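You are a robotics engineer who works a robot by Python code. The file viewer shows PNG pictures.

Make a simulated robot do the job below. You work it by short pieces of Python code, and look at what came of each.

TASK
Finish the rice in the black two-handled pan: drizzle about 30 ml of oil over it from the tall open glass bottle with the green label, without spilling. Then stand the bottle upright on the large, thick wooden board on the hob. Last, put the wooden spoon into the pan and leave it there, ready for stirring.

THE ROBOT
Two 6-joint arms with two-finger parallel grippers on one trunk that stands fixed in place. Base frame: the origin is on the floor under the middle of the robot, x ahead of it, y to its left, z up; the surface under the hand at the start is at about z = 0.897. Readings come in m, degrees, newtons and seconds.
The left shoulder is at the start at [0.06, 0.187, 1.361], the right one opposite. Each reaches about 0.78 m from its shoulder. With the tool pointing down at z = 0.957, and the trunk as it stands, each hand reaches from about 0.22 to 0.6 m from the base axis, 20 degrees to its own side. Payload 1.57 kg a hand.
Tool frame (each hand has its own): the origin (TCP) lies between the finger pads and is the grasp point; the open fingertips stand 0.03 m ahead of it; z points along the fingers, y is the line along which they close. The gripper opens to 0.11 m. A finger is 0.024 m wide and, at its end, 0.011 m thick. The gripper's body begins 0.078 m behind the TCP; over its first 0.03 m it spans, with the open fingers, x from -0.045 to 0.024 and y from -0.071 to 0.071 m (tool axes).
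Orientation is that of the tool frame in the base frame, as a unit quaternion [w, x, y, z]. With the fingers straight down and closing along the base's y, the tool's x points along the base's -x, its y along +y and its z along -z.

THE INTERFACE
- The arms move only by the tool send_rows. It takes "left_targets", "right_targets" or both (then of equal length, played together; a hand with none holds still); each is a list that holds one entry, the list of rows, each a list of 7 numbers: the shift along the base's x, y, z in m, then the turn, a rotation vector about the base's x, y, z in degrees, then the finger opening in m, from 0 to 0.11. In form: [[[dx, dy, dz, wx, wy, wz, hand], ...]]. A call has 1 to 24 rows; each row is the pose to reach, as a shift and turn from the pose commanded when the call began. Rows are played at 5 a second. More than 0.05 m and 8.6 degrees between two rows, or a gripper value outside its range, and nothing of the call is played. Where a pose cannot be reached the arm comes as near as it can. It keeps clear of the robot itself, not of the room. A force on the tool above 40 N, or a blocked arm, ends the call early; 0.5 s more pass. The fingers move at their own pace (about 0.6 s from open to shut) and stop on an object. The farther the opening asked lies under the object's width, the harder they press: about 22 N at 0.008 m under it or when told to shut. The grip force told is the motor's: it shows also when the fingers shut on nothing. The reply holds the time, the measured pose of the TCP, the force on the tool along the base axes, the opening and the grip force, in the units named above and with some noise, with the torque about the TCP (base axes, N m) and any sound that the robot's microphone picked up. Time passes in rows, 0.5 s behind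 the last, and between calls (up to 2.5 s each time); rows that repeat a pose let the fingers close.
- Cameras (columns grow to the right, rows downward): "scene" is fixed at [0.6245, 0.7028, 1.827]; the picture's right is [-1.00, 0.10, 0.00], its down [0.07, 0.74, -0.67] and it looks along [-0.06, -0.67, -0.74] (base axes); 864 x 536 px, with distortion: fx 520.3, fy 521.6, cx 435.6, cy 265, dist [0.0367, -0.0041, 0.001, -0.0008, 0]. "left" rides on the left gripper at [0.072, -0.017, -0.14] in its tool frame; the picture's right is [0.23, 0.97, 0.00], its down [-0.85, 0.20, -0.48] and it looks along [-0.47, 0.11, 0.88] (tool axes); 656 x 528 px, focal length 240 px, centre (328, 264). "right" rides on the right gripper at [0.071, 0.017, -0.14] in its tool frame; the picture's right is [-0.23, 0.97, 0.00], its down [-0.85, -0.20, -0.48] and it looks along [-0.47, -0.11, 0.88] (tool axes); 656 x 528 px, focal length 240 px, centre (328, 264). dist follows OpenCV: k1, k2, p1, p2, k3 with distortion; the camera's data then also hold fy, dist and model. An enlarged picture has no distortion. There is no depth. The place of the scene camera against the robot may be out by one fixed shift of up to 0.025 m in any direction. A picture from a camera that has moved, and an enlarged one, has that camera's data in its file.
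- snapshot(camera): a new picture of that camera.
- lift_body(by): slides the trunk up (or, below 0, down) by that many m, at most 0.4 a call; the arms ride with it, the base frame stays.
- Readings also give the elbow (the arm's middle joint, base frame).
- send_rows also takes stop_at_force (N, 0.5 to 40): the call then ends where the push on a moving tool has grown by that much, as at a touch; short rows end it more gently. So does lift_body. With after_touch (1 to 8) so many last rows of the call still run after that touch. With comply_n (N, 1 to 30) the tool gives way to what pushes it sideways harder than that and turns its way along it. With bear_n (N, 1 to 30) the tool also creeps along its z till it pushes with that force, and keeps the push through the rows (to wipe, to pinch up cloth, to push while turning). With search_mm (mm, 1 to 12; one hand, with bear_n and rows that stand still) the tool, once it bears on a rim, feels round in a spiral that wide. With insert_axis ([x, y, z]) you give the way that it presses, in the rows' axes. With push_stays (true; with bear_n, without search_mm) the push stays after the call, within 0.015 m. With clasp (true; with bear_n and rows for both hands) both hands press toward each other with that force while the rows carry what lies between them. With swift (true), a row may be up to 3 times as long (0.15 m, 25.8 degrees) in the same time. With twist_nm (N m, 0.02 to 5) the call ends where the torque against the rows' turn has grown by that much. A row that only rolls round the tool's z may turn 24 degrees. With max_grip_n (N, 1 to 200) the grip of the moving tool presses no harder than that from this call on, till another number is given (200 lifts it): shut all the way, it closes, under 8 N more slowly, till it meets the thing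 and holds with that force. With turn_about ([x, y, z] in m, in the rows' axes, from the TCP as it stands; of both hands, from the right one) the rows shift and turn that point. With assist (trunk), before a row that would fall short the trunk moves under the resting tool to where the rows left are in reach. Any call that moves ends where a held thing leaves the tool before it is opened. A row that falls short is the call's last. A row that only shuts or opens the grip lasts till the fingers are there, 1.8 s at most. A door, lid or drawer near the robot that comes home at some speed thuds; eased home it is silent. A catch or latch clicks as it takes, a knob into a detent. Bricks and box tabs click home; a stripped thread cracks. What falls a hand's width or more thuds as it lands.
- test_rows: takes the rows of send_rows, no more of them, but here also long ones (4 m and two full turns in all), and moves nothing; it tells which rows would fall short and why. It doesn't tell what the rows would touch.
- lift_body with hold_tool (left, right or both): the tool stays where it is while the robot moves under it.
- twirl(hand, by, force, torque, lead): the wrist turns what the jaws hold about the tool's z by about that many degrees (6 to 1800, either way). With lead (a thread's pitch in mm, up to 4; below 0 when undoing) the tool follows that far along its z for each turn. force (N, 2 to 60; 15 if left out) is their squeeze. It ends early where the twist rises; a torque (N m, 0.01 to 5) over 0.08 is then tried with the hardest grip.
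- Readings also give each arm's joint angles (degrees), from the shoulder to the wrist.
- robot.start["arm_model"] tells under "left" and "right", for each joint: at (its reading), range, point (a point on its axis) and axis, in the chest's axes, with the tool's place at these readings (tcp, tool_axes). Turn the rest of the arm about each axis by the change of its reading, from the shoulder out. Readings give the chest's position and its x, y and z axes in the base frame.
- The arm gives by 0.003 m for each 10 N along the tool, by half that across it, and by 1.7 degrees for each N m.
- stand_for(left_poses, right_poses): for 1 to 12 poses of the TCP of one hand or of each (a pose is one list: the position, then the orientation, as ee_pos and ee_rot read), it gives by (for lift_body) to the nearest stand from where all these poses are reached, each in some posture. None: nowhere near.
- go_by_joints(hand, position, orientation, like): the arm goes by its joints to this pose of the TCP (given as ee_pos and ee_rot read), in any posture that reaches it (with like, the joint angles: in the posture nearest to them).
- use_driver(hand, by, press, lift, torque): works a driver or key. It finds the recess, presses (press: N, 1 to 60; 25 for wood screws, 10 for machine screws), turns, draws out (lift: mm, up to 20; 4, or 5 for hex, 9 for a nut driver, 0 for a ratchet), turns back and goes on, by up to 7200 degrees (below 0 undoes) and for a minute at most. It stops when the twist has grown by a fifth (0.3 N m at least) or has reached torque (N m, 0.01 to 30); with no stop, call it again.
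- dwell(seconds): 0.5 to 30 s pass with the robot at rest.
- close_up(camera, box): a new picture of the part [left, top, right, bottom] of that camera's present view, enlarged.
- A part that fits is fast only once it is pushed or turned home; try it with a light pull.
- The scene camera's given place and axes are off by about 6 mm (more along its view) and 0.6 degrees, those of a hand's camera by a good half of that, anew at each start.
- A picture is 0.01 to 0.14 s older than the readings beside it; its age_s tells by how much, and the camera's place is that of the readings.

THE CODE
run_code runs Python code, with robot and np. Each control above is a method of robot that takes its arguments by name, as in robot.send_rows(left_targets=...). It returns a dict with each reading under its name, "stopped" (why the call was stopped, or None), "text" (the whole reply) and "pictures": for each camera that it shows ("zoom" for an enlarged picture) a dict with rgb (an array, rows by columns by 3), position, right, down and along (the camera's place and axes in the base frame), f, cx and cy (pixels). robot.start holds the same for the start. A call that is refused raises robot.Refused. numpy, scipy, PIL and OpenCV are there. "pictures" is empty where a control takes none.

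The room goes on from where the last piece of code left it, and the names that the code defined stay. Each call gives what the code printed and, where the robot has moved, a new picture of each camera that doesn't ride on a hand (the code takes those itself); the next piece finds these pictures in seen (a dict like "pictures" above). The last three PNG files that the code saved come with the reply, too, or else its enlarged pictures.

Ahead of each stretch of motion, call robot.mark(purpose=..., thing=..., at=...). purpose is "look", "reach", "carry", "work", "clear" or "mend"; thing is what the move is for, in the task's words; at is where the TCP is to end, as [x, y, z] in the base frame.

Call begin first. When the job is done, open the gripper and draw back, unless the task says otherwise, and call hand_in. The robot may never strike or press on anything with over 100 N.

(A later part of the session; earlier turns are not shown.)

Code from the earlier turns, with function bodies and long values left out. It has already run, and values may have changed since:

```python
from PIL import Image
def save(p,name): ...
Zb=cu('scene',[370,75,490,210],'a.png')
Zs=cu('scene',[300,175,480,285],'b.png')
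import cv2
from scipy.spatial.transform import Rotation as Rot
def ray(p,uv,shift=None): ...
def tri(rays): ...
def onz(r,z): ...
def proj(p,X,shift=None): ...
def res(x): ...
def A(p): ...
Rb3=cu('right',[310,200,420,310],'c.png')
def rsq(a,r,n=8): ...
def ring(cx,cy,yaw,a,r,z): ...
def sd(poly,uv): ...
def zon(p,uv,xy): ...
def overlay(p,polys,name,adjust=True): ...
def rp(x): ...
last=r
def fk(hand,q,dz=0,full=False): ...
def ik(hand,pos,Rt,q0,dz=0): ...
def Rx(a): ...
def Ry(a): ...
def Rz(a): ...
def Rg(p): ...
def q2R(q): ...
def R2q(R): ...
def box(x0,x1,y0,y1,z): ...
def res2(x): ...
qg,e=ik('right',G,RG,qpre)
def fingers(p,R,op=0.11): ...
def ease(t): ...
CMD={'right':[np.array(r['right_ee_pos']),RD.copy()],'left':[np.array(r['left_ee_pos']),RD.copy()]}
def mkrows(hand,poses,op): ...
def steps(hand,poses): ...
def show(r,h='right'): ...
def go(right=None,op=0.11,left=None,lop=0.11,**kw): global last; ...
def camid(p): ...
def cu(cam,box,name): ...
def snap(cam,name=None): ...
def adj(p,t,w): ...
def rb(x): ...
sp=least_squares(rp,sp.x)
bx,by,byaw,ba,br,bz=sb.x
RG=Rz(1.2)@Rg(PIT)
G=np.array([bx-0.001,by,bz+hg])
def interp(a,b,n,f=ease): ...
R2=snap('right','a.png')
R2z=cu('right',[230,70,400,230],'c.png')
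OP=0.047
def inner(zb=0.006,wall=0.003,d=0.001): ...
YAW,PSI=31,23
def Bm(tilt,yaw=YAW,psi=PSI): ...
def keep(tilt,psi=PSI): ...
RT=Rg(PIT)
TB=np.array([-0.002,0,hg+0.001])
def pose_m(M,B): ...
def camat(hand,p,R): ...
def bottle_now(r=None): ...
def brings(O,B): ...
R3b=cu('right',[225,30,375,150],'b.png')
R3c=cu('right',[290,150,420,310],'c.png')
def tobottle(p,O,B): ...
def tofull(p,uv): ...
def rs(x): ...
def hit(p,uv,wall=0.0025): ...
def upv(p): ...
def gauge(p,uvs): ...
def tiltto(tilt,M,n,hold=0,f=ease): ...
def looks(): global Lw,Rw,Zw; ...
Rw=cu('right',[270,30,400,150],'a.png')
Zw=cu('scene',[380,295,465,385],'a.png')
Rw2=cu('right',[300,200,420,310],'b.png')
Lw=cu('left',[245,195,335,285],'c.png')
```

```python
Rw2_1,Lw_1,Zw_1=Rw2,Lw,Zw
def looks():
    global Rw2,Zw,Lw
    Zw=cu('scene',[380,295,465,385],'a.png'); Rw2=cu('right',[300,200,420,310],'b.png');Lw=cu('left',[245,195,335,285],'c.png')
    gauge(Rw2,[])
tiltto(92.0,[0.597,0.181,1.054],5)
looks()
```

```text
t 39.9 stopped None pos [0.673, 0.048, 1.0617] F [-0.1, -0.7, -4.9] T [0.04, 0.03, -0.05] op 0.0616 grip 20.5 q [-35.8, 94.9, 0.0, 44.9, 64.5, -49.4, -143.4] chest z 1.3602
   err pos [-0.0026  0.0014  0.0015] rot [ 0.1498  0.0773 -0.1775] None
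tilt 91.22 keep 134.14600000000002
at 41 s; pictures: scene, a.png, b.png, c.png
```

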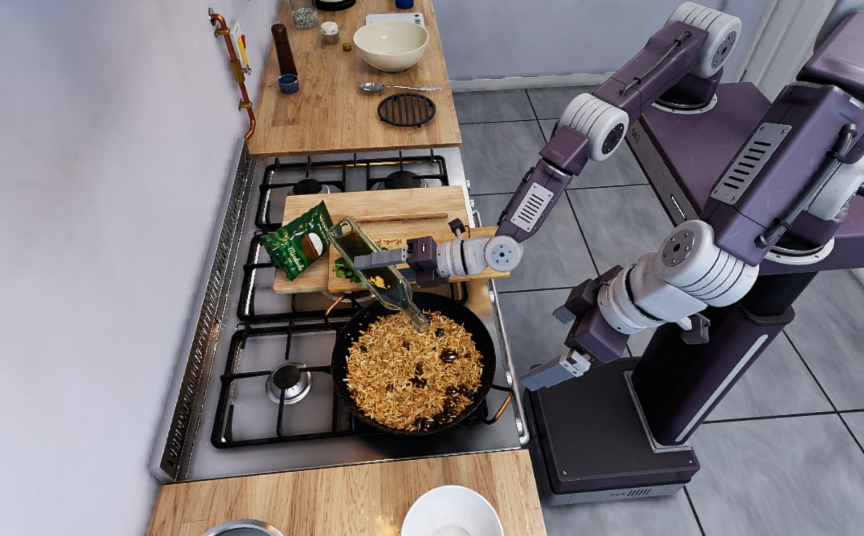

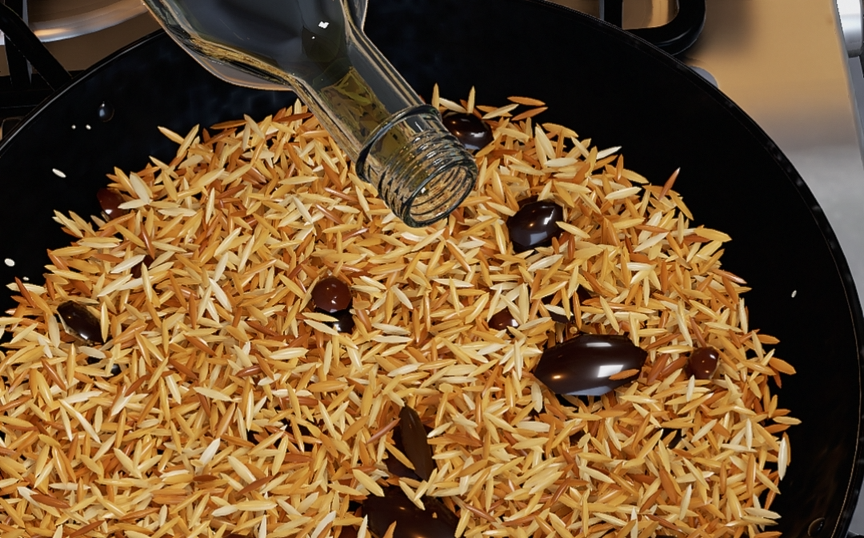

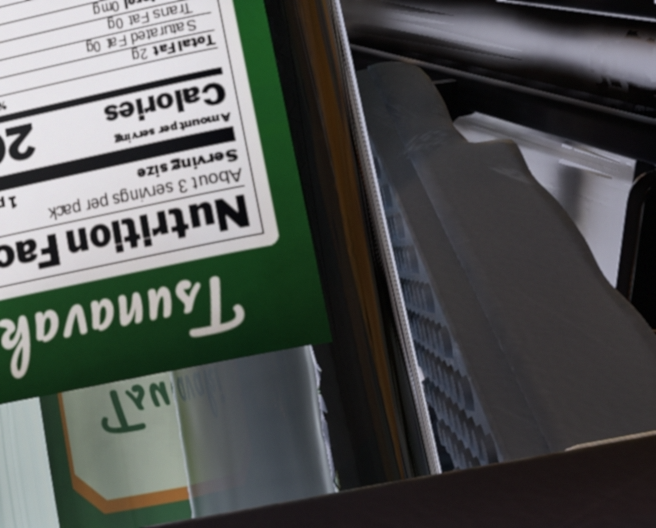

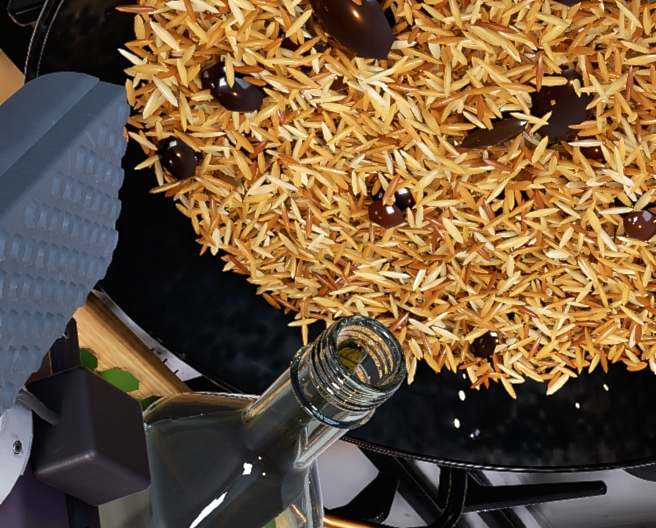

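```python
def diff(a,b,name):
    x=a['rgb'].astype(float);y=b['rgb'].astype(float)
    y=y*(x.mean((0,1))/y.mean((0,1))); d=np.abs(cv2.GaussianBlur(x-y,(0,0),1.2)).sum(2)
    Image.fromarray(np.clip(d*2.5,0,255).astype('uint8')).save(name)
diff(Zw,Zw_1,'a.png');diff(Lw,Lw_1,'b.png')
gauge(Rw2,[(313,352),(334,480)])
Rw=cu('right',[270,30,400,150],'c.png')
```

```text
tilt 91.22 keep 134.14600000000002
   [-0.0276  0.0199  0.1502] level -11.25 head 5.58 V 207.054
   [-0.0278  0.0195  0.1638] level -11.04 head 5.79 V 209.866
at 41 s; pictures: a.png, b.png, c.png
```

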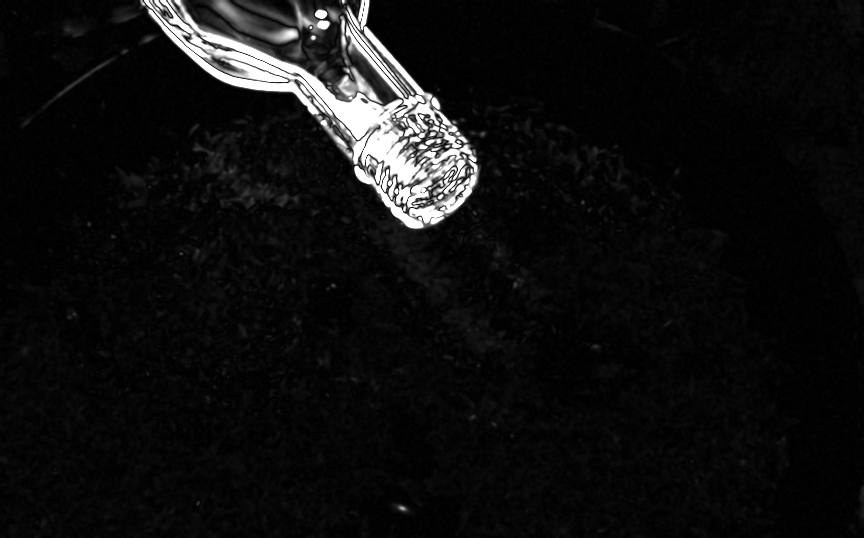

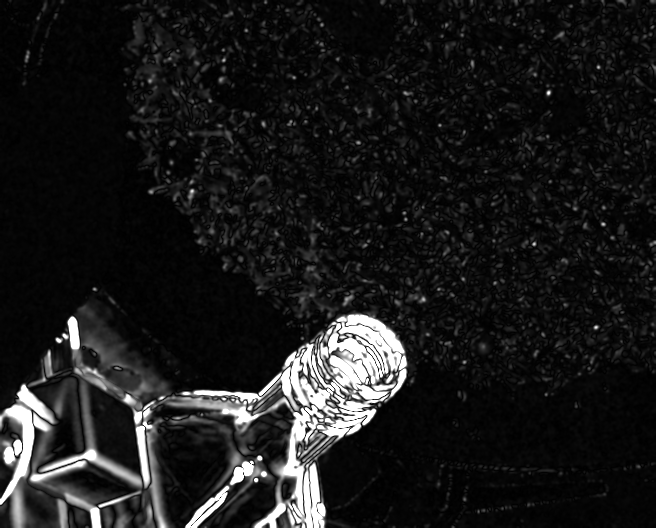

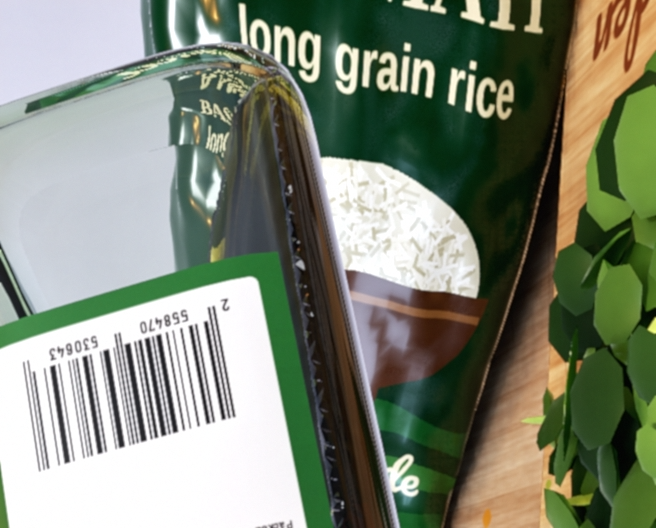

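```python
Rw2_2,Lw_2,Zw_2,Rw_2=Rw2,Lw,Zw,Rw
tiltto(92.7,[0.598,0.183,1.052],5)
looks()
```

```text
t 42.6 stopped None pos [0.675, 0.0496, 1.0615] F [0.5, 0.3, -5.2] T [0.03, 0.03, -0.01] op 0.0616 grip 20.5 q [-35.8, 96.6, 0.0, 41.3, 65.9, -49.1, -146.1] chest z 1.3602
   err pos [-0.0016  0.0009  0.0014] rot [ 0.1942  0.1761 -0.2334] None
tilt 91.76 keep 114.614
at 45 s; pictures: scene, a.png, b.png, c.png
```

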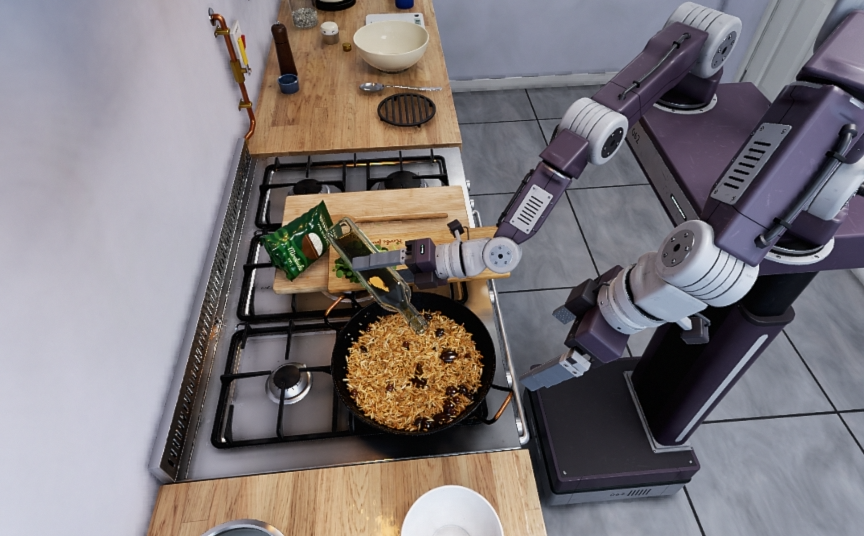

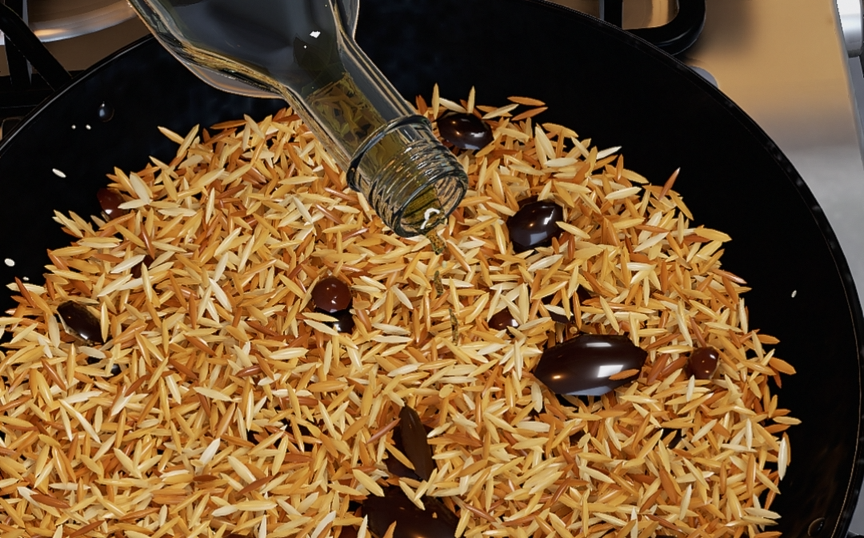

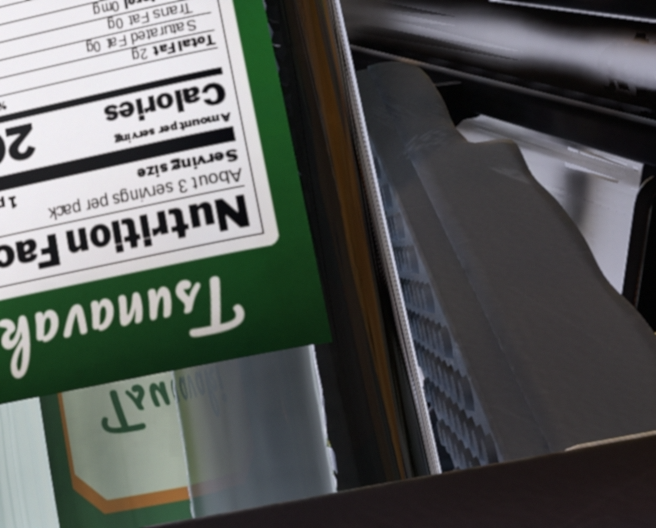

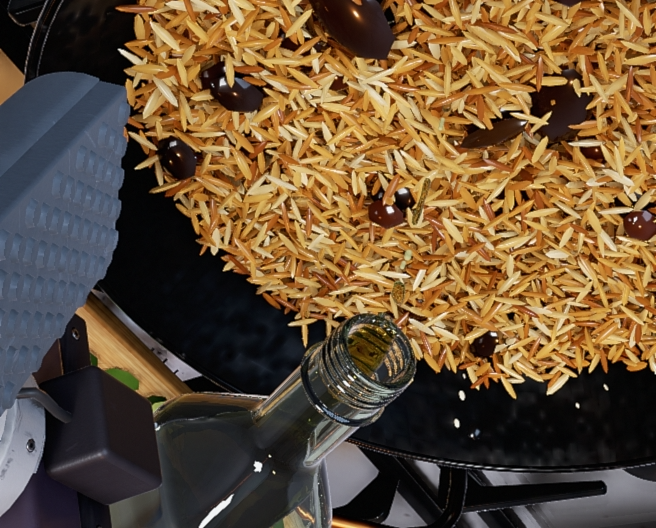

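```python
Rw2_3,Lw_3,Zw_3=Rw2,Lw,Zw
tiltto(92.95,[0.618,0.163,1.051],12)
gauge(Rw2_3,[(315,352),(333,480)])
looks()
```

```text
t 50.7 stopped None pos [0.695, 0.0305, 1.0611] F [0.2, -0.4, -4.2] T [0.06, 0.02, -0.01] op 0.0616 grip 21.2 q [-32.6, 98.8, 0.0, 36.6, 64.7, -46.3, -148.4] chest z 1.3602
   err pos [-0.0015  0.0018  0.0013] rot [-0.1835  0.1022 -0.2289] None
tilt 91.76 keep 114.614
   [-0.0275  0.0202  0.1503] level -12.8 head 6.77 V 201.82
   [-0.0278  0.0194  0.1638] level -12.38 head 7.19 V 207.653
tilt 92.44 keep 91.749
at 53 s; pictures: scene, a.png, b.png, c.png
```

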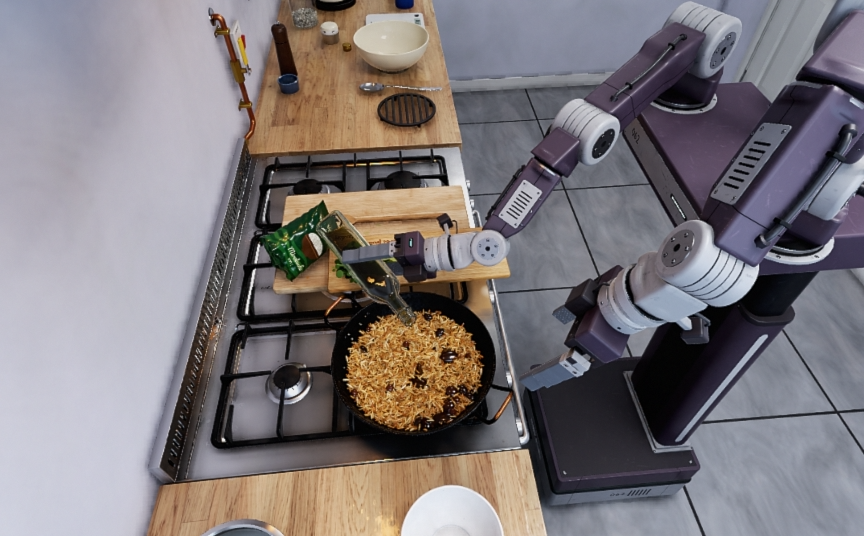

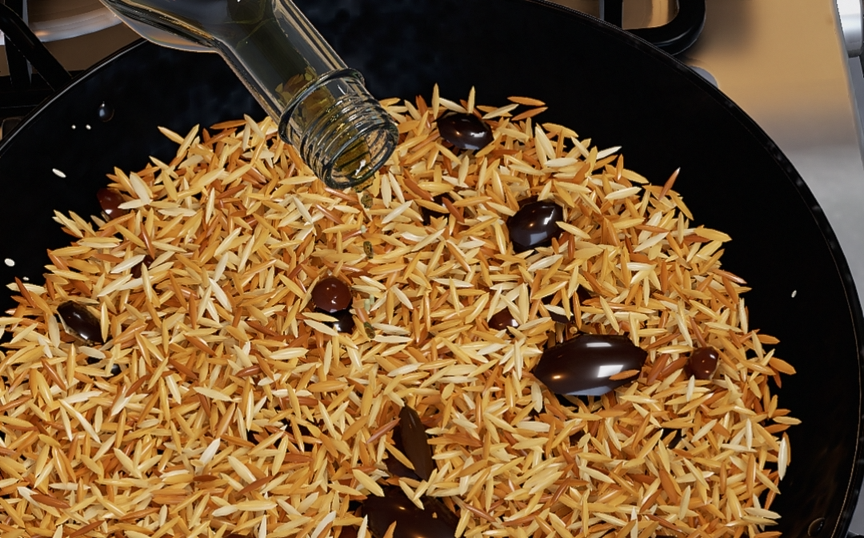

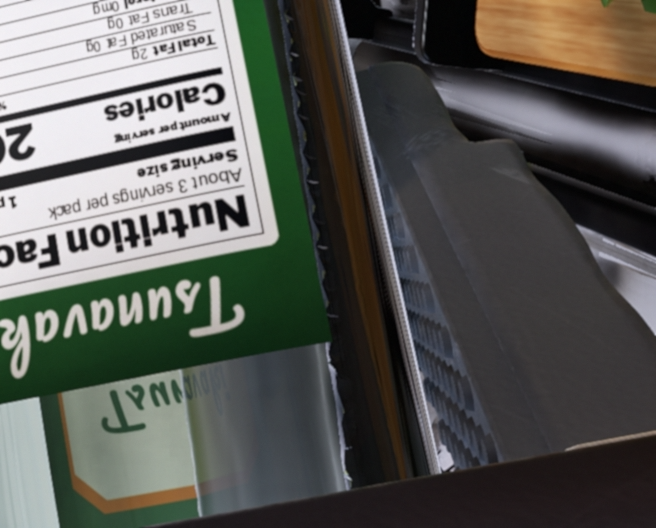

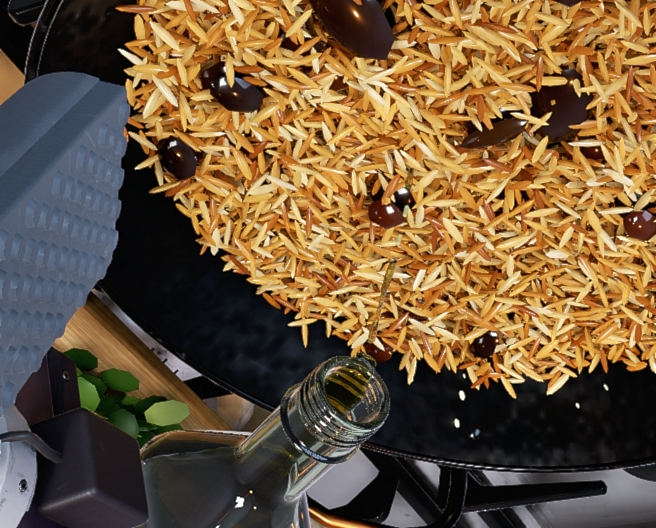

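```python
tiltto(75,[0.612,0.16,1.14],9,f=lambda t: np.sin(t*np.pi/2)*0.5+0.5*ease(t))
R4b=cu('right',[225,30,375,150],'b.png')
R4c=cu('right',[290,150,420,310],'c.png')
Z4=cu('scene',[315,275,535,445],'a.png')
```

```text
t 58.7 stopped None pos [0.6846, 0.033, 1.1011] F [-0.3, 0.2, -4.0] T [0.11, 0.04, -0.01] op 0.0616 grip 21.1 q [-29.9, 77.7, 0.0, 63.4, 60.4, -35.0, -129.7] chest z 1.3602
   err pos [-0.0034  0.0031  0.0007] rot [0.0354 0.2624 0.0872] None
at 61 s; pictures: scene, b.png, c.png, a.png
```

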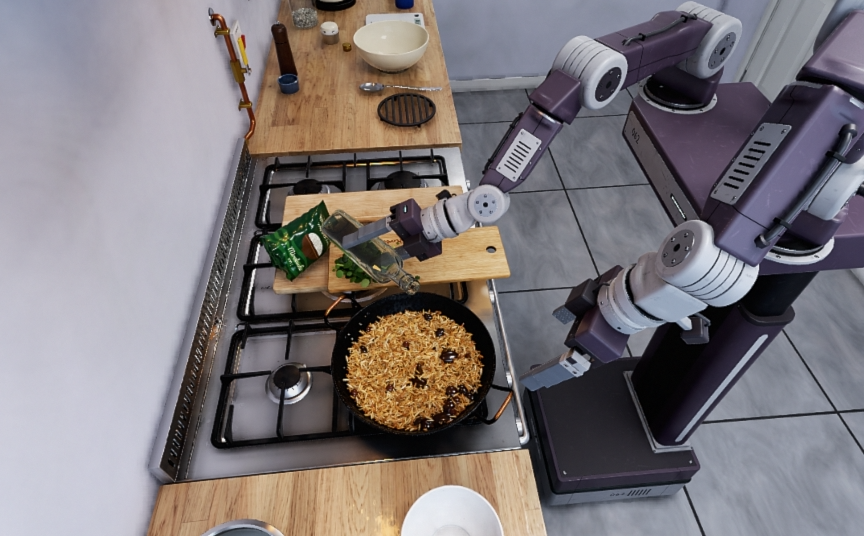

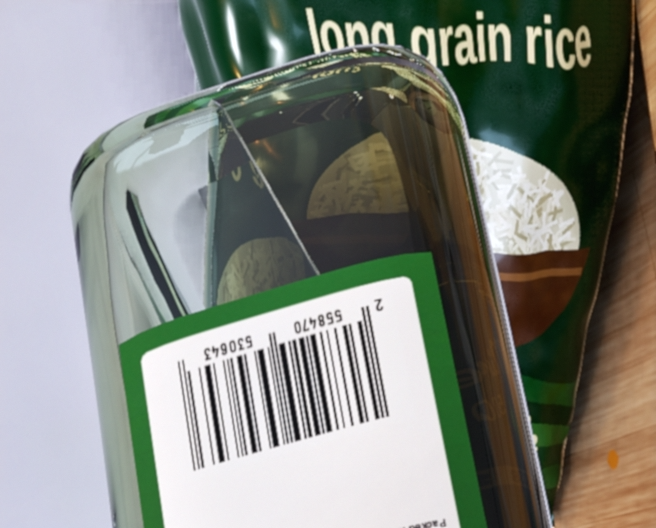

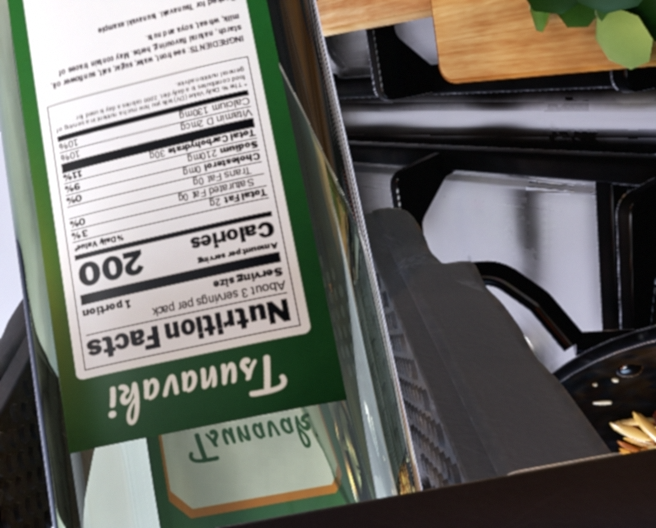

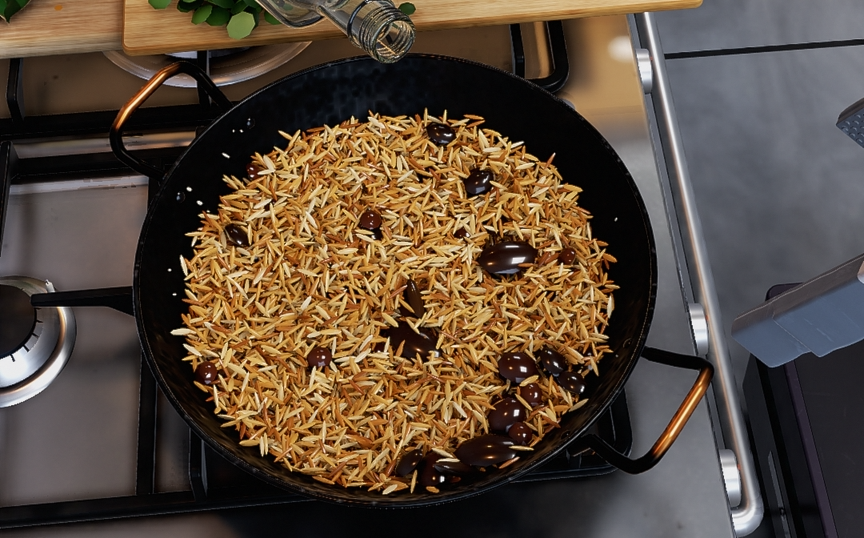

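```python
gauge(R4b,[(224,111),(272,191),(318,273)]); gauge(R4c,[(280,66)])
gauge(R3b,[(193,122),(240,203),(284,282)]); gauge(R3c,[(298,153)])
# set-down spot and the later spoon grasp
for PL in ([0.56,-0.268],[0.68,-0.268],[0.52,-0.268]):
    q,e=ik('right',np.array([*PL,G[2]]),RG,qg); print(PL,np.round(q),round(e,1))
```

```text
tilt 74.13 keep 631.427
   [-0.0291 -0.0028  0.0053] level 14.6 head -55.0 V 161.982
   [-0.0291  0.0021  0.0211] level 14.53 head -55.07 V 161.37
   [-0.0291  0.0064  0.0363] level 14.81 head -54.79 V 163.778
tilt 74.13 keep 631.3870000000001
   [-0.0263  0.0222  0.0911] level 14.74 head -54.85 V 163.155
tilt 74.42 keep 629.2330000000001
   [-0.0291 -0.0076  0.0056] level 18.84 head -49.31 V 204.012
   [-0.0291 -0.0027  0.0215] level 18.76 head -49.39 V 203.261
   [-0.0291  0.0016  0.0363] level 18.89 head -49.25 V 204.572
tilt 74.42 keep 629.2330000000001
   [-0.0262  0.0223  0.1073] level 18.49 head -49.65 V 200.698
[0.56, -0.268] [ 15.  58.   0. 116. -18. -46.   2.] 0.0
[0.68, -0.268] [ 11.  69.   0.  80. -26. -22.  17.] 0.0
[0.52, -0.268] [ 18.  57.   0. 125. -18. -54.  -1.] 0.0
at 61 s; pictures: none, as the robot has not moved
```

```python
PL=np.array([0.68,-0.270,G[2]])
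T0=CMD['right'][0].copy(); path=[];N=24;q=np.array(last['right_joint angles'])
bag=np.array([[0.79,-0.173,1.053],[0.783,-0.168,1.01],[0.80,-0.11,1.03],[0.80,-0.10,1.0],[0.82,-0.14,1.05]])
for k in range(1,N+1):
    t=k/N; u=ease(min(t/0.85,1)); v=ease(min(t/0.78,1)); dn=ease(np.clip((t-0.58)/0.42,0,1)); up=ease(min(t/0.42,1))
    B=Bm(75*(1-v),YAW*(1-u),PSI*(1-u))
    p=T0+(PL-T0)*u; p[0]-=0.04*np.sin(np.pi*u); p[2]=T0[2]+(1.16-T0[2])*up+(G[2]+0.005-1.16)*dn
    path.append((p,B@RT)); q,e=ik('right',p,B@RT,q)
    base=np.array([p+B@(np.r_[c,h]-TB) for c in rsq(ba,br) for h in(0,0.02,0.04)])
    print(k,p.round(3),np.round(q),round(e,1),'low',base[base[:,2].argmin()].round(3),'bag',np.linalg.norm(base[:,None]-bag,axis=2).min().round(3))
print(steps('right',path))
print(robot.test_rows(right_targets=[mkrows('right',path,OP)])['text'])
```

```text
1 [0.687 0.028 1.102] [ -29.   78.    0.   62.   61.  -34. -130.] 0.0 low [ 0.758 -0.071  1.03 ] bag 0.053
2 [0.684 0.022 1.107] [ -29.   76.    0.   65.   59.  -34. -126.] 0.0 low [ 0.754 -0.075  1.031] bag 0.052
3 [0.68  0.012 1.113] [ -28.   73.    0.   70.   56.  -33. -121.] 0.0 low [ 0.747 -0.082  1.032] bag 0.052
4 [ 0.675 -0.     1.121] [ -26.   70.    0.   75.   53.  -33. -114.] 0.0 low [ 0.737 -0.091  1.033] bag 0.054
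5 [ 0.669 -0.015  1.13 ] [ -24.   66.    0.   81.   49.  -31. -106.] 0.0 low [ 0.726 -0.102  1.034] bag 0.059
6 [ 0.662 -0.033  1.139] [-22.  62.   0.  86.  44. -30. -97.] 0.0 low [ 0.71  -0.114  1.034] bag 0.067
7 [ 0.656 -0.052  1.147] [-20.  59.   0.  91.  39. -29. -88.] 0.0 low [ 0.698 -0.125  1.034] bag 0.067
8 [ 0.65  -0.072  1.153] [-17.  56.   0.  94.  32. -27. -77.] 0.0 low [ 0.687 -0.136  1.033] bag 0.071
9 [ 0.646 -0.094  1.158] [-13.  53.   0.  97.  25. -26. -65.] 0.0 low [ 0.678 -0.147  1.031] bag 0.08
10 [ 0.644 -0.116  1.16 ] [-10.  52.   0.  99.  17. -25. -53.] 0.0 low [ 0.671 -0.157  1.028] bag 0.089
11 [ 0.644 -0.138  1.16 ] [ -6.  52.   0. 100.   9. -24. -41.] 0.0 low [ 0.667 -0.166  1.024] bag 0.098
12 [ 0.646 -0.159  1.16 ] [ -3.  52.   0. 100.   1. -23. -29.] 0.0 low [ 0.666 -0.176  1.021] bag 0.103
13 [ 0.65 -0.18  1.16] [  0.  52.   0.  98.  -7. -22. -17.] 0.0 low [ 0.668 -0.185  1.02 ] bag 0.104
14 [ 0.655 -0.2    1.16 ] [  3.  53.   0.  97. -14. -21.  -6.] 0.0 low [ 0.669 -0.194  1.02 ] bag 0.103
15 [ 0.661 -0.218  1.158] [  6.  54.   0.  94. -21. -21.   4.] 0.0 low [ 0.675 -0.203  1.019] bag 0.102
16 [ 0.666 -0.234  1.152] [  8.  56.   0.  92. -25. -20.  12.] 0.0 low [ 0.681 -0.211  1.014] bag 0.101
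17 [ 0.671 -0.248  1.145] [  9.  58.   0.  89. -28. -20.  17.] 0.0 low [ 0.687 -0.22   1.008] bag 0.101
18 [ 0.676 -0.259  1.135] [ 10.  60.   0.  86. -29. -20.  19.] 0.0 low [ 0.692 -0.228  0.999] bag 0.102
19 [ 0.678 -0.266  1.125] [ 11.  62.   0.  85. -27. -20.  19.] 0.0 low [ 0.711 -0.25   0.989] bag 0.104
20 [ 0.68  -0.27   1.115] [ 11.  64.   0.  83. -26. -20.  17.] 0.0 low [ 0.713 -0.254  0.979] bag 0.106
21 [ 0.68  -0.27   1.106] [ 11.  65.   0.  82. -25. -21.  17.] 0.0 low [ 0.713 -0.255  0.97 ] bag 0.106
22 [ 0.68  -0.27   1.099] [ 11.  67.   0.  82. -24. -21.  16.] 0.0 low [ 0.713 -0.255  0.963] bag 0.106
23 [ 0.68  -0.27   1.094] [ 11.  67.   0.  81. -24. -22.  16.] 0.0 low [ 0.713 -0.255  0.958] bag 0.107
24 [ 0.68  -0.27   1.092] [ 11.  68.   0.  81. -24. -22.  15.] 0.0 low [ 0.713 -0.255  0.956] bag 0.107
(np.float64(0.022276014717457798), np.float64(7.078838476542844))
every row is in reach
at 65 s; pictures: scene
```

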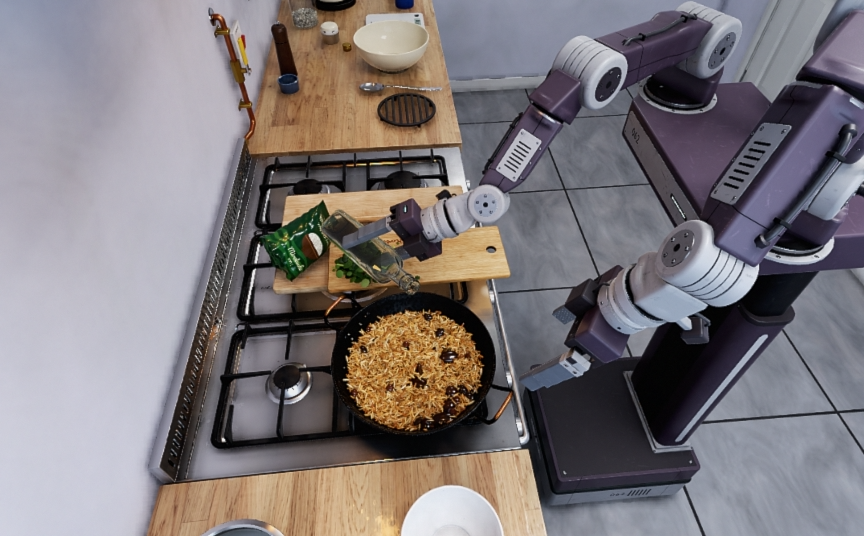

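```python
robot.mark(purpose='carry',thing='oil bottle, onto the large thick wooden board',at=PL.tolist())
go(right=path,op=OP)
if not last['stopped']:
    p0,R0_=CMD['right']
    go(right=[(p0-[0,0,0.002*k],R0_) for k in range(1,7)],op=OP,stop_at_force=3.5)
R5=snap('right','a.png'); Z5=cu('scene',[310,80,430,215],'b.png'); R5z=cu('right',[230,70,400,230],'c.png')
```

```text
t 71.5 stopped None pos [0.6783, -0.2669, 1.0931] F [0.3, -0.9, -4.1] T [0.0, 0.02, -0.01] op 0.0616 grip 20.7 q [10.6, 66.5, 0.0, 83.1, -21.5, -22.5, 13.3] chest z 1.3598
   err pos [-0.0017  0.0031  0.0014] rot [-0.2562  0.0486  0.0025] None
t 73.5 stopped stopped in row 5 (right hand): the force on the tool changed by as much as was asked; the commanded pose now lies on the row's line, as far along as the tool got pos [0.6779, -0.2685, 1.0881] F [-0.1, -0.3, -4.0] T [-0.01, 0.07, 0.0] op 0.0616 grip 21.0 q [10.7, 67.3, 0.0, 82.6, -21.6, -22.8, 13.1] chest z 1.3597
   err pos [0. 0. 0.] rot [0. 0. 0.] None
clock: 73.5
left_ee_pos: [0.4258, 0.3345, 1.2167]
left_ee_rot: [0.22, 0.291, 0.928, -0.069]
left_contact_force: [-0.7, 0.6, 1.0]
left_torque: [0.03, 0.0, -0.01]
left_opening: 0.1099
left_gripper_force: 0.1
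left_joint angles: [37.4, 26.0, 0.0, 113.3, 42.1, 39.9, -104.9]
left_elbow: [0.181, 0.2814, 1.6019]
right_ee_pos: [0.6779, -0.2685, 1.0881]
right_ee_rot: [0.435, 0.0, 0.9, -0.003]
right_contact_force: [-0.1, -0.3, -4.0]
right_torque: [-0.01, 0.07, 0.0]
right_opening: 0.0616
right_gripper_force: 21.0
right_joint angles: [10.7, 67.3, 0.0, 82.6, -21.6, -22.8, 13.1]
right_elbow: [0.3308, -0.2409, 1.4397]
right joints allow a turn about the tool's z of: [160.0, -180.0]
trunk travel left (down, up): [-0.889, 0.101]
chest position: [0.0031, 0.0005, 1.3597]
chest axes: [[1.0, 0.0, -0.0023], [0.0, 1.0, 0.0], [0.0023, 0.0, 1.0]]
stopped in row 5 (right hand): the force on the tool changed by as much as was asked; the commanded pose now lies on the row's line, as far along as the tool got
at 76 s; pictures: scene, a.png, b.png, c.png
```

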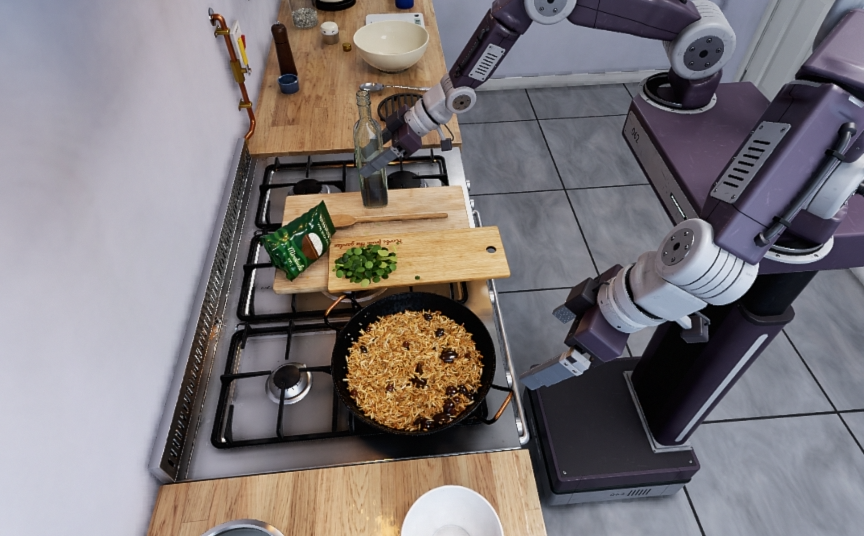

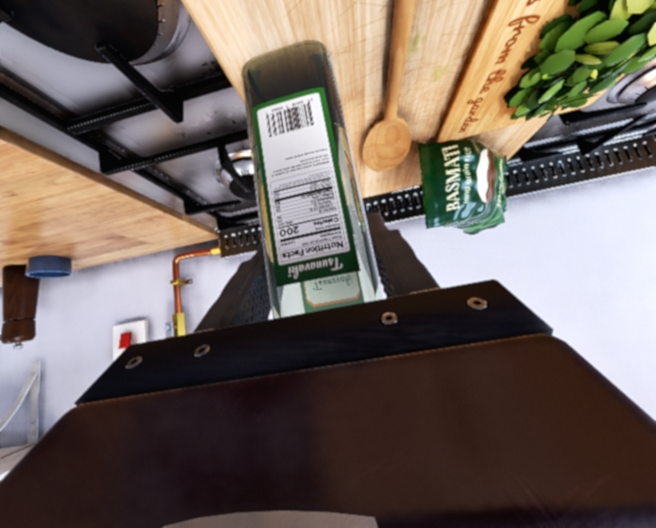

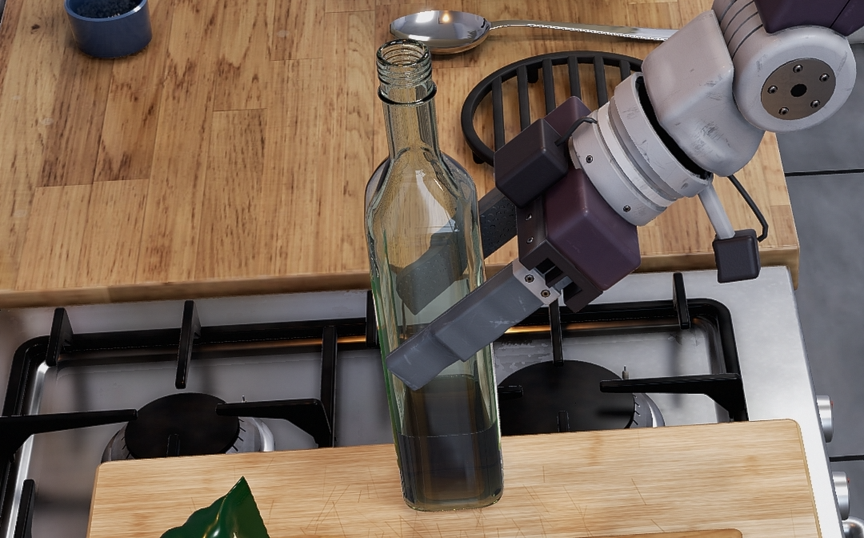

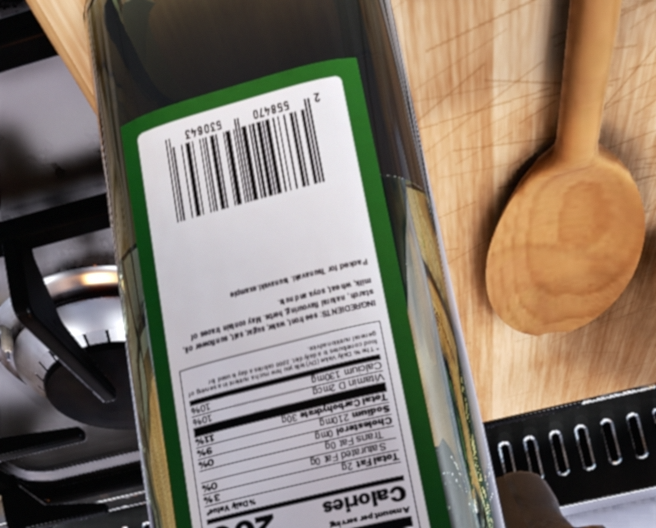

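```python
gauge(R5z,[(385,175)]); gauge(R2z,[(402-5,243)])
print('oil',zon(Z5,(452,435),(0.68,-0.2685+0.029)), 'mouth',zon(Z5,(403,54),(0.68,-0.2685)))
print('before',zon(Zb,(432,410),(bx,-0.2845+0.029)),zon(Zb,(425,47),(bx,-0.2845)))
zb=0.9517
for p,uv in [(R5z,(577,155)),(R5z,(595,10)),(R5,(404,5)),(R2,(432,5)),(R2z,(574,382)),(Zs,(480,210)),(Zs,(690,199))]:
    print(onz(ray(A(p),uv),0.9595))
print(tri([ray(A(R5z),(577,155)),ray(A(R2z),(574,382)),ray(A(Rb3),(311,446)),ray(A(Zs),(268,223))]))
SP=62
RS=Rg(SP)
# lowest fingertip corner 1.5 mm over the board, at x = 0.615
corner=RS@np.array([0.012,0,0.03])
GS=np.array([0.612,-0.1985,zb+0.0015])-corner; print('GS',GS,corner)
p0,R0_=CMD['right']; q=np.array(last['right_joint angles'])
PRES=GS+np.array([-0.012,0,0.035])
def bez(Ps,t):
    Ps=[np.array(a,float) for a in Ps]
    while len(Ps)>1: Ps=[a+(b-a)*t for a,b in zip(Ps,Ps[1:])]
    return Ps[0]
pa=p0-[0,0,0.0012]; pb=np.array([0.592,-0.2675,1.10])
path1=[(pa,R0_)]*4+[(pa+(pb-pa)*ease(k/6),R0_) for k in range(1,7)]
ops1=[OP,0.066,0.08,0.09]+[0.09]*6
n=9; w=Rot.from_matrix(RS@R0_.T).as_rotvec()
path2=[(bez([pb,[0.58,-0.225,1.095],[0.582,-0.1985,1.06],PRES],ease(k/n)),Rot.from_rotvec(w*ease(k/n)).as_matrix()@R0_) for k in range(1,n+1)]
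ops2=list(np.linspace(0.085,0.04,n))
for (p,R),o in zip(path1+path2,ops1+ops2):
    q,e=ik('right',p,R,q); F=fingers(p,R,max(o,0.063) if p[0]>0.67 else o)
    print(p.round(3),np.round(q),round(e,1),round(np.max(np.abs(F[:,:2]-[0.68,-0.2685]),1).min()-0.0315,3),F[:,2].min().round(3))
```

```text
tilt 0.91 keep 669.072
   [-0.0257  0.023   0.06  ] level 59.62 head -231.98 V 165.251
tilt 1.28 keep 668.982
   [-0.0259  0.0227  0.074 ] level 73.44 head -218.05 V 207.808
oil [ 0.6779 -0.2396  1.0163] mouth [ 0.6822 -0.2684  1.246 ]
before [ 0.5468 -0.2556  1.0266] [ 0.5459 -0.2845  1.2442]
[ 0.7287 -0.1976  0.9595]
[ 0.6857 -0.1983  0.9595]
[ 0.6441 -0.1991  0.9595]
[ 0.5132 -0.1996  0.9595]
[ 0.7354 -0.1962  0.9595]
[ 0.6242 -0.198   0.9595]
[ 0.5197 -0.1956  0.9595]
(array([ 0.7285, -0.1981,  0.9612]), [0.0012, 0.0014, 0.001, 0.0006])
GS [ 0.6085 -0.1985  0.9853] [ 0.0035  0.     -0.0321]
[ 0.678 -0.268  1.087] [ 11.  68.   0.  81. -22. -22.  14.] 0.0 -0.0 1.059
[ 0.678 -0.268  1.087] [ 11.  68.   0.  81. -22. -22.  14.] 0.0 0.001 1.059
[ 0.678 -0.268  1.087] [ 11.  68.   0.  81. -22. -22.  14.] 0.0 0.008 1.059
[ 0.678 -0.268  1.087] [ 11.  68.   0.  81. -22. -22.  14.] 0.0 0.013 1.059
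[ 0.672 -0.268  1.088] [ 11.  67.   0.  84. -21. -23.  13.] 0.0 0.013 1.06
[ 0.656 -0.268  1.09 ] [ 11.  65.   0.  89. -19. -26.  10.] 0.0 0.013 1.062
[ 0.635 -0.268  1.093] [ 12.  62.   0.  96. -18. -30.   8.] 0.0 0.013 1.065
[ 0.614 -0.268  1.097] [ 12.  60.   0. 102. -17. -34.   6.] 0.0 0.013 1.068
[ 0.598 -0.268  1.099] [ 13.  58.   0. 107. -16. -37.   5.] 0.0 0.019 1.071
[ 0.592 -0.268  1.1  ] [ 13.  57.   0. 109. -16. -38.   4.] 0.0 0.025 1.072
[ 0.591 -0.263  1.099] [ 12.  57.   0. 109. -15. -37.   4.] 0.0 0.027 1.071
[ 0.588 -0.252  1.097] [ 10.  56.   0. 109. -13. -34.   4.] 0.0 0.03 1.068
[ 0.585 -0.238  1.091] [  8.  56.   0. 108. -11. -30.   4.] 0.0 0.033 1.061
[ 0.584 -0.223  1.08 ] [  6.  57.   0. 106.  -9. -25.   4.] 0.0 0.035 1.049
[ 0.585 -0.212  1.066] [  4.  58.   0. 102.  -7. -18.   3.] 0.0 0.036 1.035
[ 0.588 -0.204  1.05 ] [  2.  61.   0.  97.  -6. -12.   4.] 0.0 0.034 1.018
[ 0.592 -0.2    1.035] [ 2. 64.  0. 91. -8. -6.  6.] 0.0 0.031 1.003
[ 0.595 -0.199  1.024] [  2.  66.   0.  87. -20.  -2.  19.] 0.0 0.028 0.992
[ 0.597 -0.198  1.02 ] [  2.  67.   0.  85. -64.  -1.  62.] 0.0 0.027 0.988
at 76 s; pictures: none, as the robot has not moved
```

```python
SP=53; RS=Rg(SP); corner=RS@np.array([0.012,0,0.03])
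GS=np.array([0.612,-0.1990,zb+0.0015])-corner; PRES=GS+np.array([0,0,0.014]); print(GS)
n=16; w=Rot.from_matrix(RS@R0_.T).as_rotvec()
Ps=[pa,[0.60,-0.2685,1.095],[0.54,-0.275,1.11],[0.56,-0.20,1.08],PRES+[-0.005,0,0.04],PRES]
path=[(pa,R0_)]*4+[(bez(Ps,ease(k/n)),Rot.from_rotvec(w*ease(k/n)).as_matrix()@R0_) for k in range(1,n+1)]
ops=[OP,0.066,0.08,0.092]+[0.092]*8+list(np.linspace(0.085,0.04,8))
q=np.array(last['right_joint angles'])
for (p,R),o in zip(path,ops):
    q,e=ik('right',p,R,q); F=fingers(p,R,max(o,0.063) if p[0]>0.67 else o)
    print(p.round(3),np.round(q),round(e,1),round(np.max(np.abs(F[:,:2]-[0.68,-0.2685]),1).min()-0.0315,3),F[:,2].min().round(3))
print(ik('right',GS,RS,q))
PC=sp.x[:2]; 
for yw in (30,35,40):
    d=Rz(yw)@Ry(11); rimc=np.r_[PC-0.15*Rz(yw)[:2,0],sp.x[2]+0.007]
    Tp=rimc+d@(GS-np.array([0.595,-0.199,0.9585])); print(yw,Tp,ik('right',Tp,d@RS,[-35,70,0,70,0,5,0]))
print(robot.test_rows(right_targets=[mkrows('right',path+[(GS,RS)],ops+[0.04])])['text'])
```

```text
[ 0.6035 -0.199   0.9844]
[ 0.678 -0.268  1.087] [ 11.  68.   0.  81. -22. -22.  14.] 0.0 -0.0 1.059
[ 0.678 -0.268  1.087] [ 11.  68.   0.  81. -22. -22.  14.] 0.0 0.001 1.059
[ 0.678 -0.268  1.087] [ 11.  68.   0.  81. -22. -22.  14.] 0.0 0.008 1.059
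[ 0.678 -0.268  1.087] [ 11.  68.   0.  81. -22. -22.  14.] 0.0 0.014 1.059
[ 0.674 -0.269  1.087] [ 11.  68.   0.  83. -21. -23.  13.] 0.0 0.014 1.059
[ 0.662 -0.269  1.089] [ 11.  66.   0.  87. -20. -24.  12.] 0.0 0.014 1.06
[ 0.644 -0.268  1.091] [ 11.  63.   0.  92. -19. -26.  10.] 0.0 0.014 1.062
[ 0.623 -0.267  1.093] [ 12.  60.   0.  98. -18. -29.   8.] 0.0 0.014 1.064
[ 0.603 -0.264  1.095] [ 12.  58.   0. 104. -17. -31.   7.] 0.0 0.015 1.066
[ 0.586 -0.258  1.094] [ 11.  56.   0. 108. -15. -32.   5.] 0.0 0.032 1.065
[ 0.575 -0.248  1.09 ] [ 10.  55.   0. 111. -13. -32.   4.] 0.0 0.043 1.061
[ 0.571 -0.236  1.083] [  8.  56.   0. 111. -11. -31.   3.] 0.0 0.048 1.053
[ 0.573 -0.224  1.072] [  6.  58.   0. 109.  -8. -30.   2.] 0.0 0.047 1.042
[ 0.579 -0.213  1.058] [  4.  60.   0. 106.  -6. -28.   2.] 0.0 0.041 1.028
[ 0.586 -0.206  1.044] [  3.  63.   0. 102.  -4. -25.   2.] 0.0 0.034 1.013
[ 0.593 -0.201  1.029] [  2.  66.   0.  97.  -3. -22.   2.] 0.0 0.027 0.999
[ 0.599 -0.2    1.017] [  2.  68.   0.  93.  -3. -20.   2.] 0.0 0.022 0.986
[ 0.602 -0.199  1.007] [  2.  70.   0.  91.  -3. -19.   2.] 0.0 0.019 0.976
[ 0.603 -0.199  1.001] [  2.  72.   0.  89.  -3. -18.   2.] 0.0 0.018 0.969
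[ 0.604 -0.199  0.998] [  2.  72.   0.  89.  -3. -18.   2.] 0.0 0.017 0.967
(array([  1.7208,  74.5948,   0.    ,  86.5368,  -3.3425, -18.1489,   1.8028]), np.float64(1.8269964373595892e-13))
30 [0.5009 0.1336 1.0173] (array([-37.5127,  69.1672,   0.    ,  79.2029, -29.4423,   6.681 ,  36.034 ]), np.float64(2.2574379047018427e-13))
35 [0.5073 0.1235 1.0173] (array([-34.7445,  68.9808,   0.    ,  79.7165,   1.2677,   5.3032,  -1.4929]), np.float64(2.521734345977e-13))
40 [0.5146 0.114  1.0173] (array([-31.9794,  69.1921,   0.    ,  79.1389,  30.8664,   6.852 , -37.9045]), np.float64(1.2137566109429884e-13))
every row is in reach
at 80 s; pictures: scene
```

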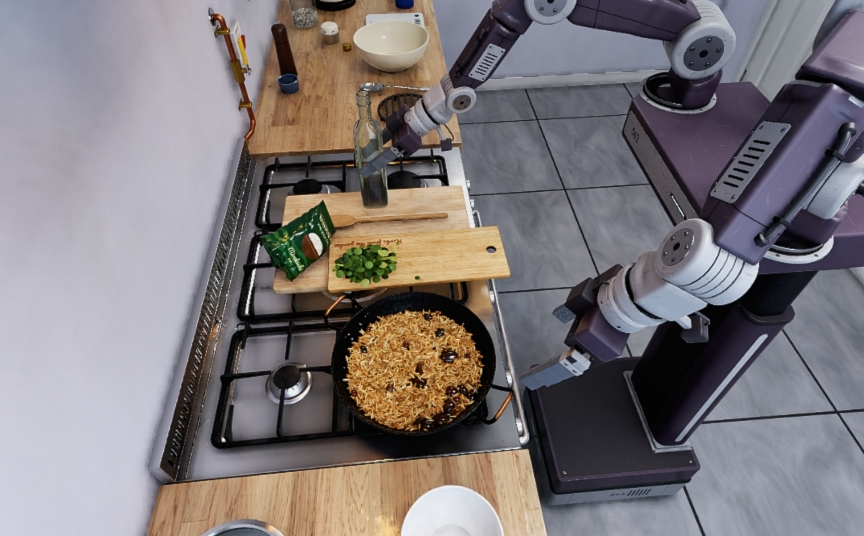

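```python
robot.mark(purpose='clear',thing='oil bottle',at=pa.tolist())
go(right=path[:4],op=ops[:4])
robot.mark(purpose='reach',thing='wooden spoon',at=GS.tolist())
go(right=path[4:],op=ops[4:])
R6=snap('right','a.png'); Z6=cu('scene',[310,80,480,240],'b.png'); R6z=cu('right',[250,150,400,290],'c.png')
```

```text
t 82.0 stopped None pos [0.6777, -0.2684, 1.0876] F [-0.4, 0.1, 0.5] T [0.04, 0.04, 0.02] op 0.0917 grip 0.0 q [10.9, 67.6, 0.0, 82.2, -22.7, -22.8, 14.5] chest z 1.3609
   err pos [-0.0002  0.0001  0.0007] rot [ 0.5123 -0.257  -0.0062] [0.05, -0.17, -0.13]
t 86.5 stopped None pos [0.6038, -0.1977, 0.9968] F [0.6, 0.1, 0.1] T [0.01, 0.01, 0.01] op 0.0398 grip 0.1 q [2.0, 71.9, 0.0, 89.3, -5.0, -19.0, 3.2] chest z 1.3609
   err pos [ 0.0003  0.0013 -0.0016] rot [ 0.3259 -0.5582  0.1091] None
at 89 s; pictures: scene, a.png, b.png, c.png
```

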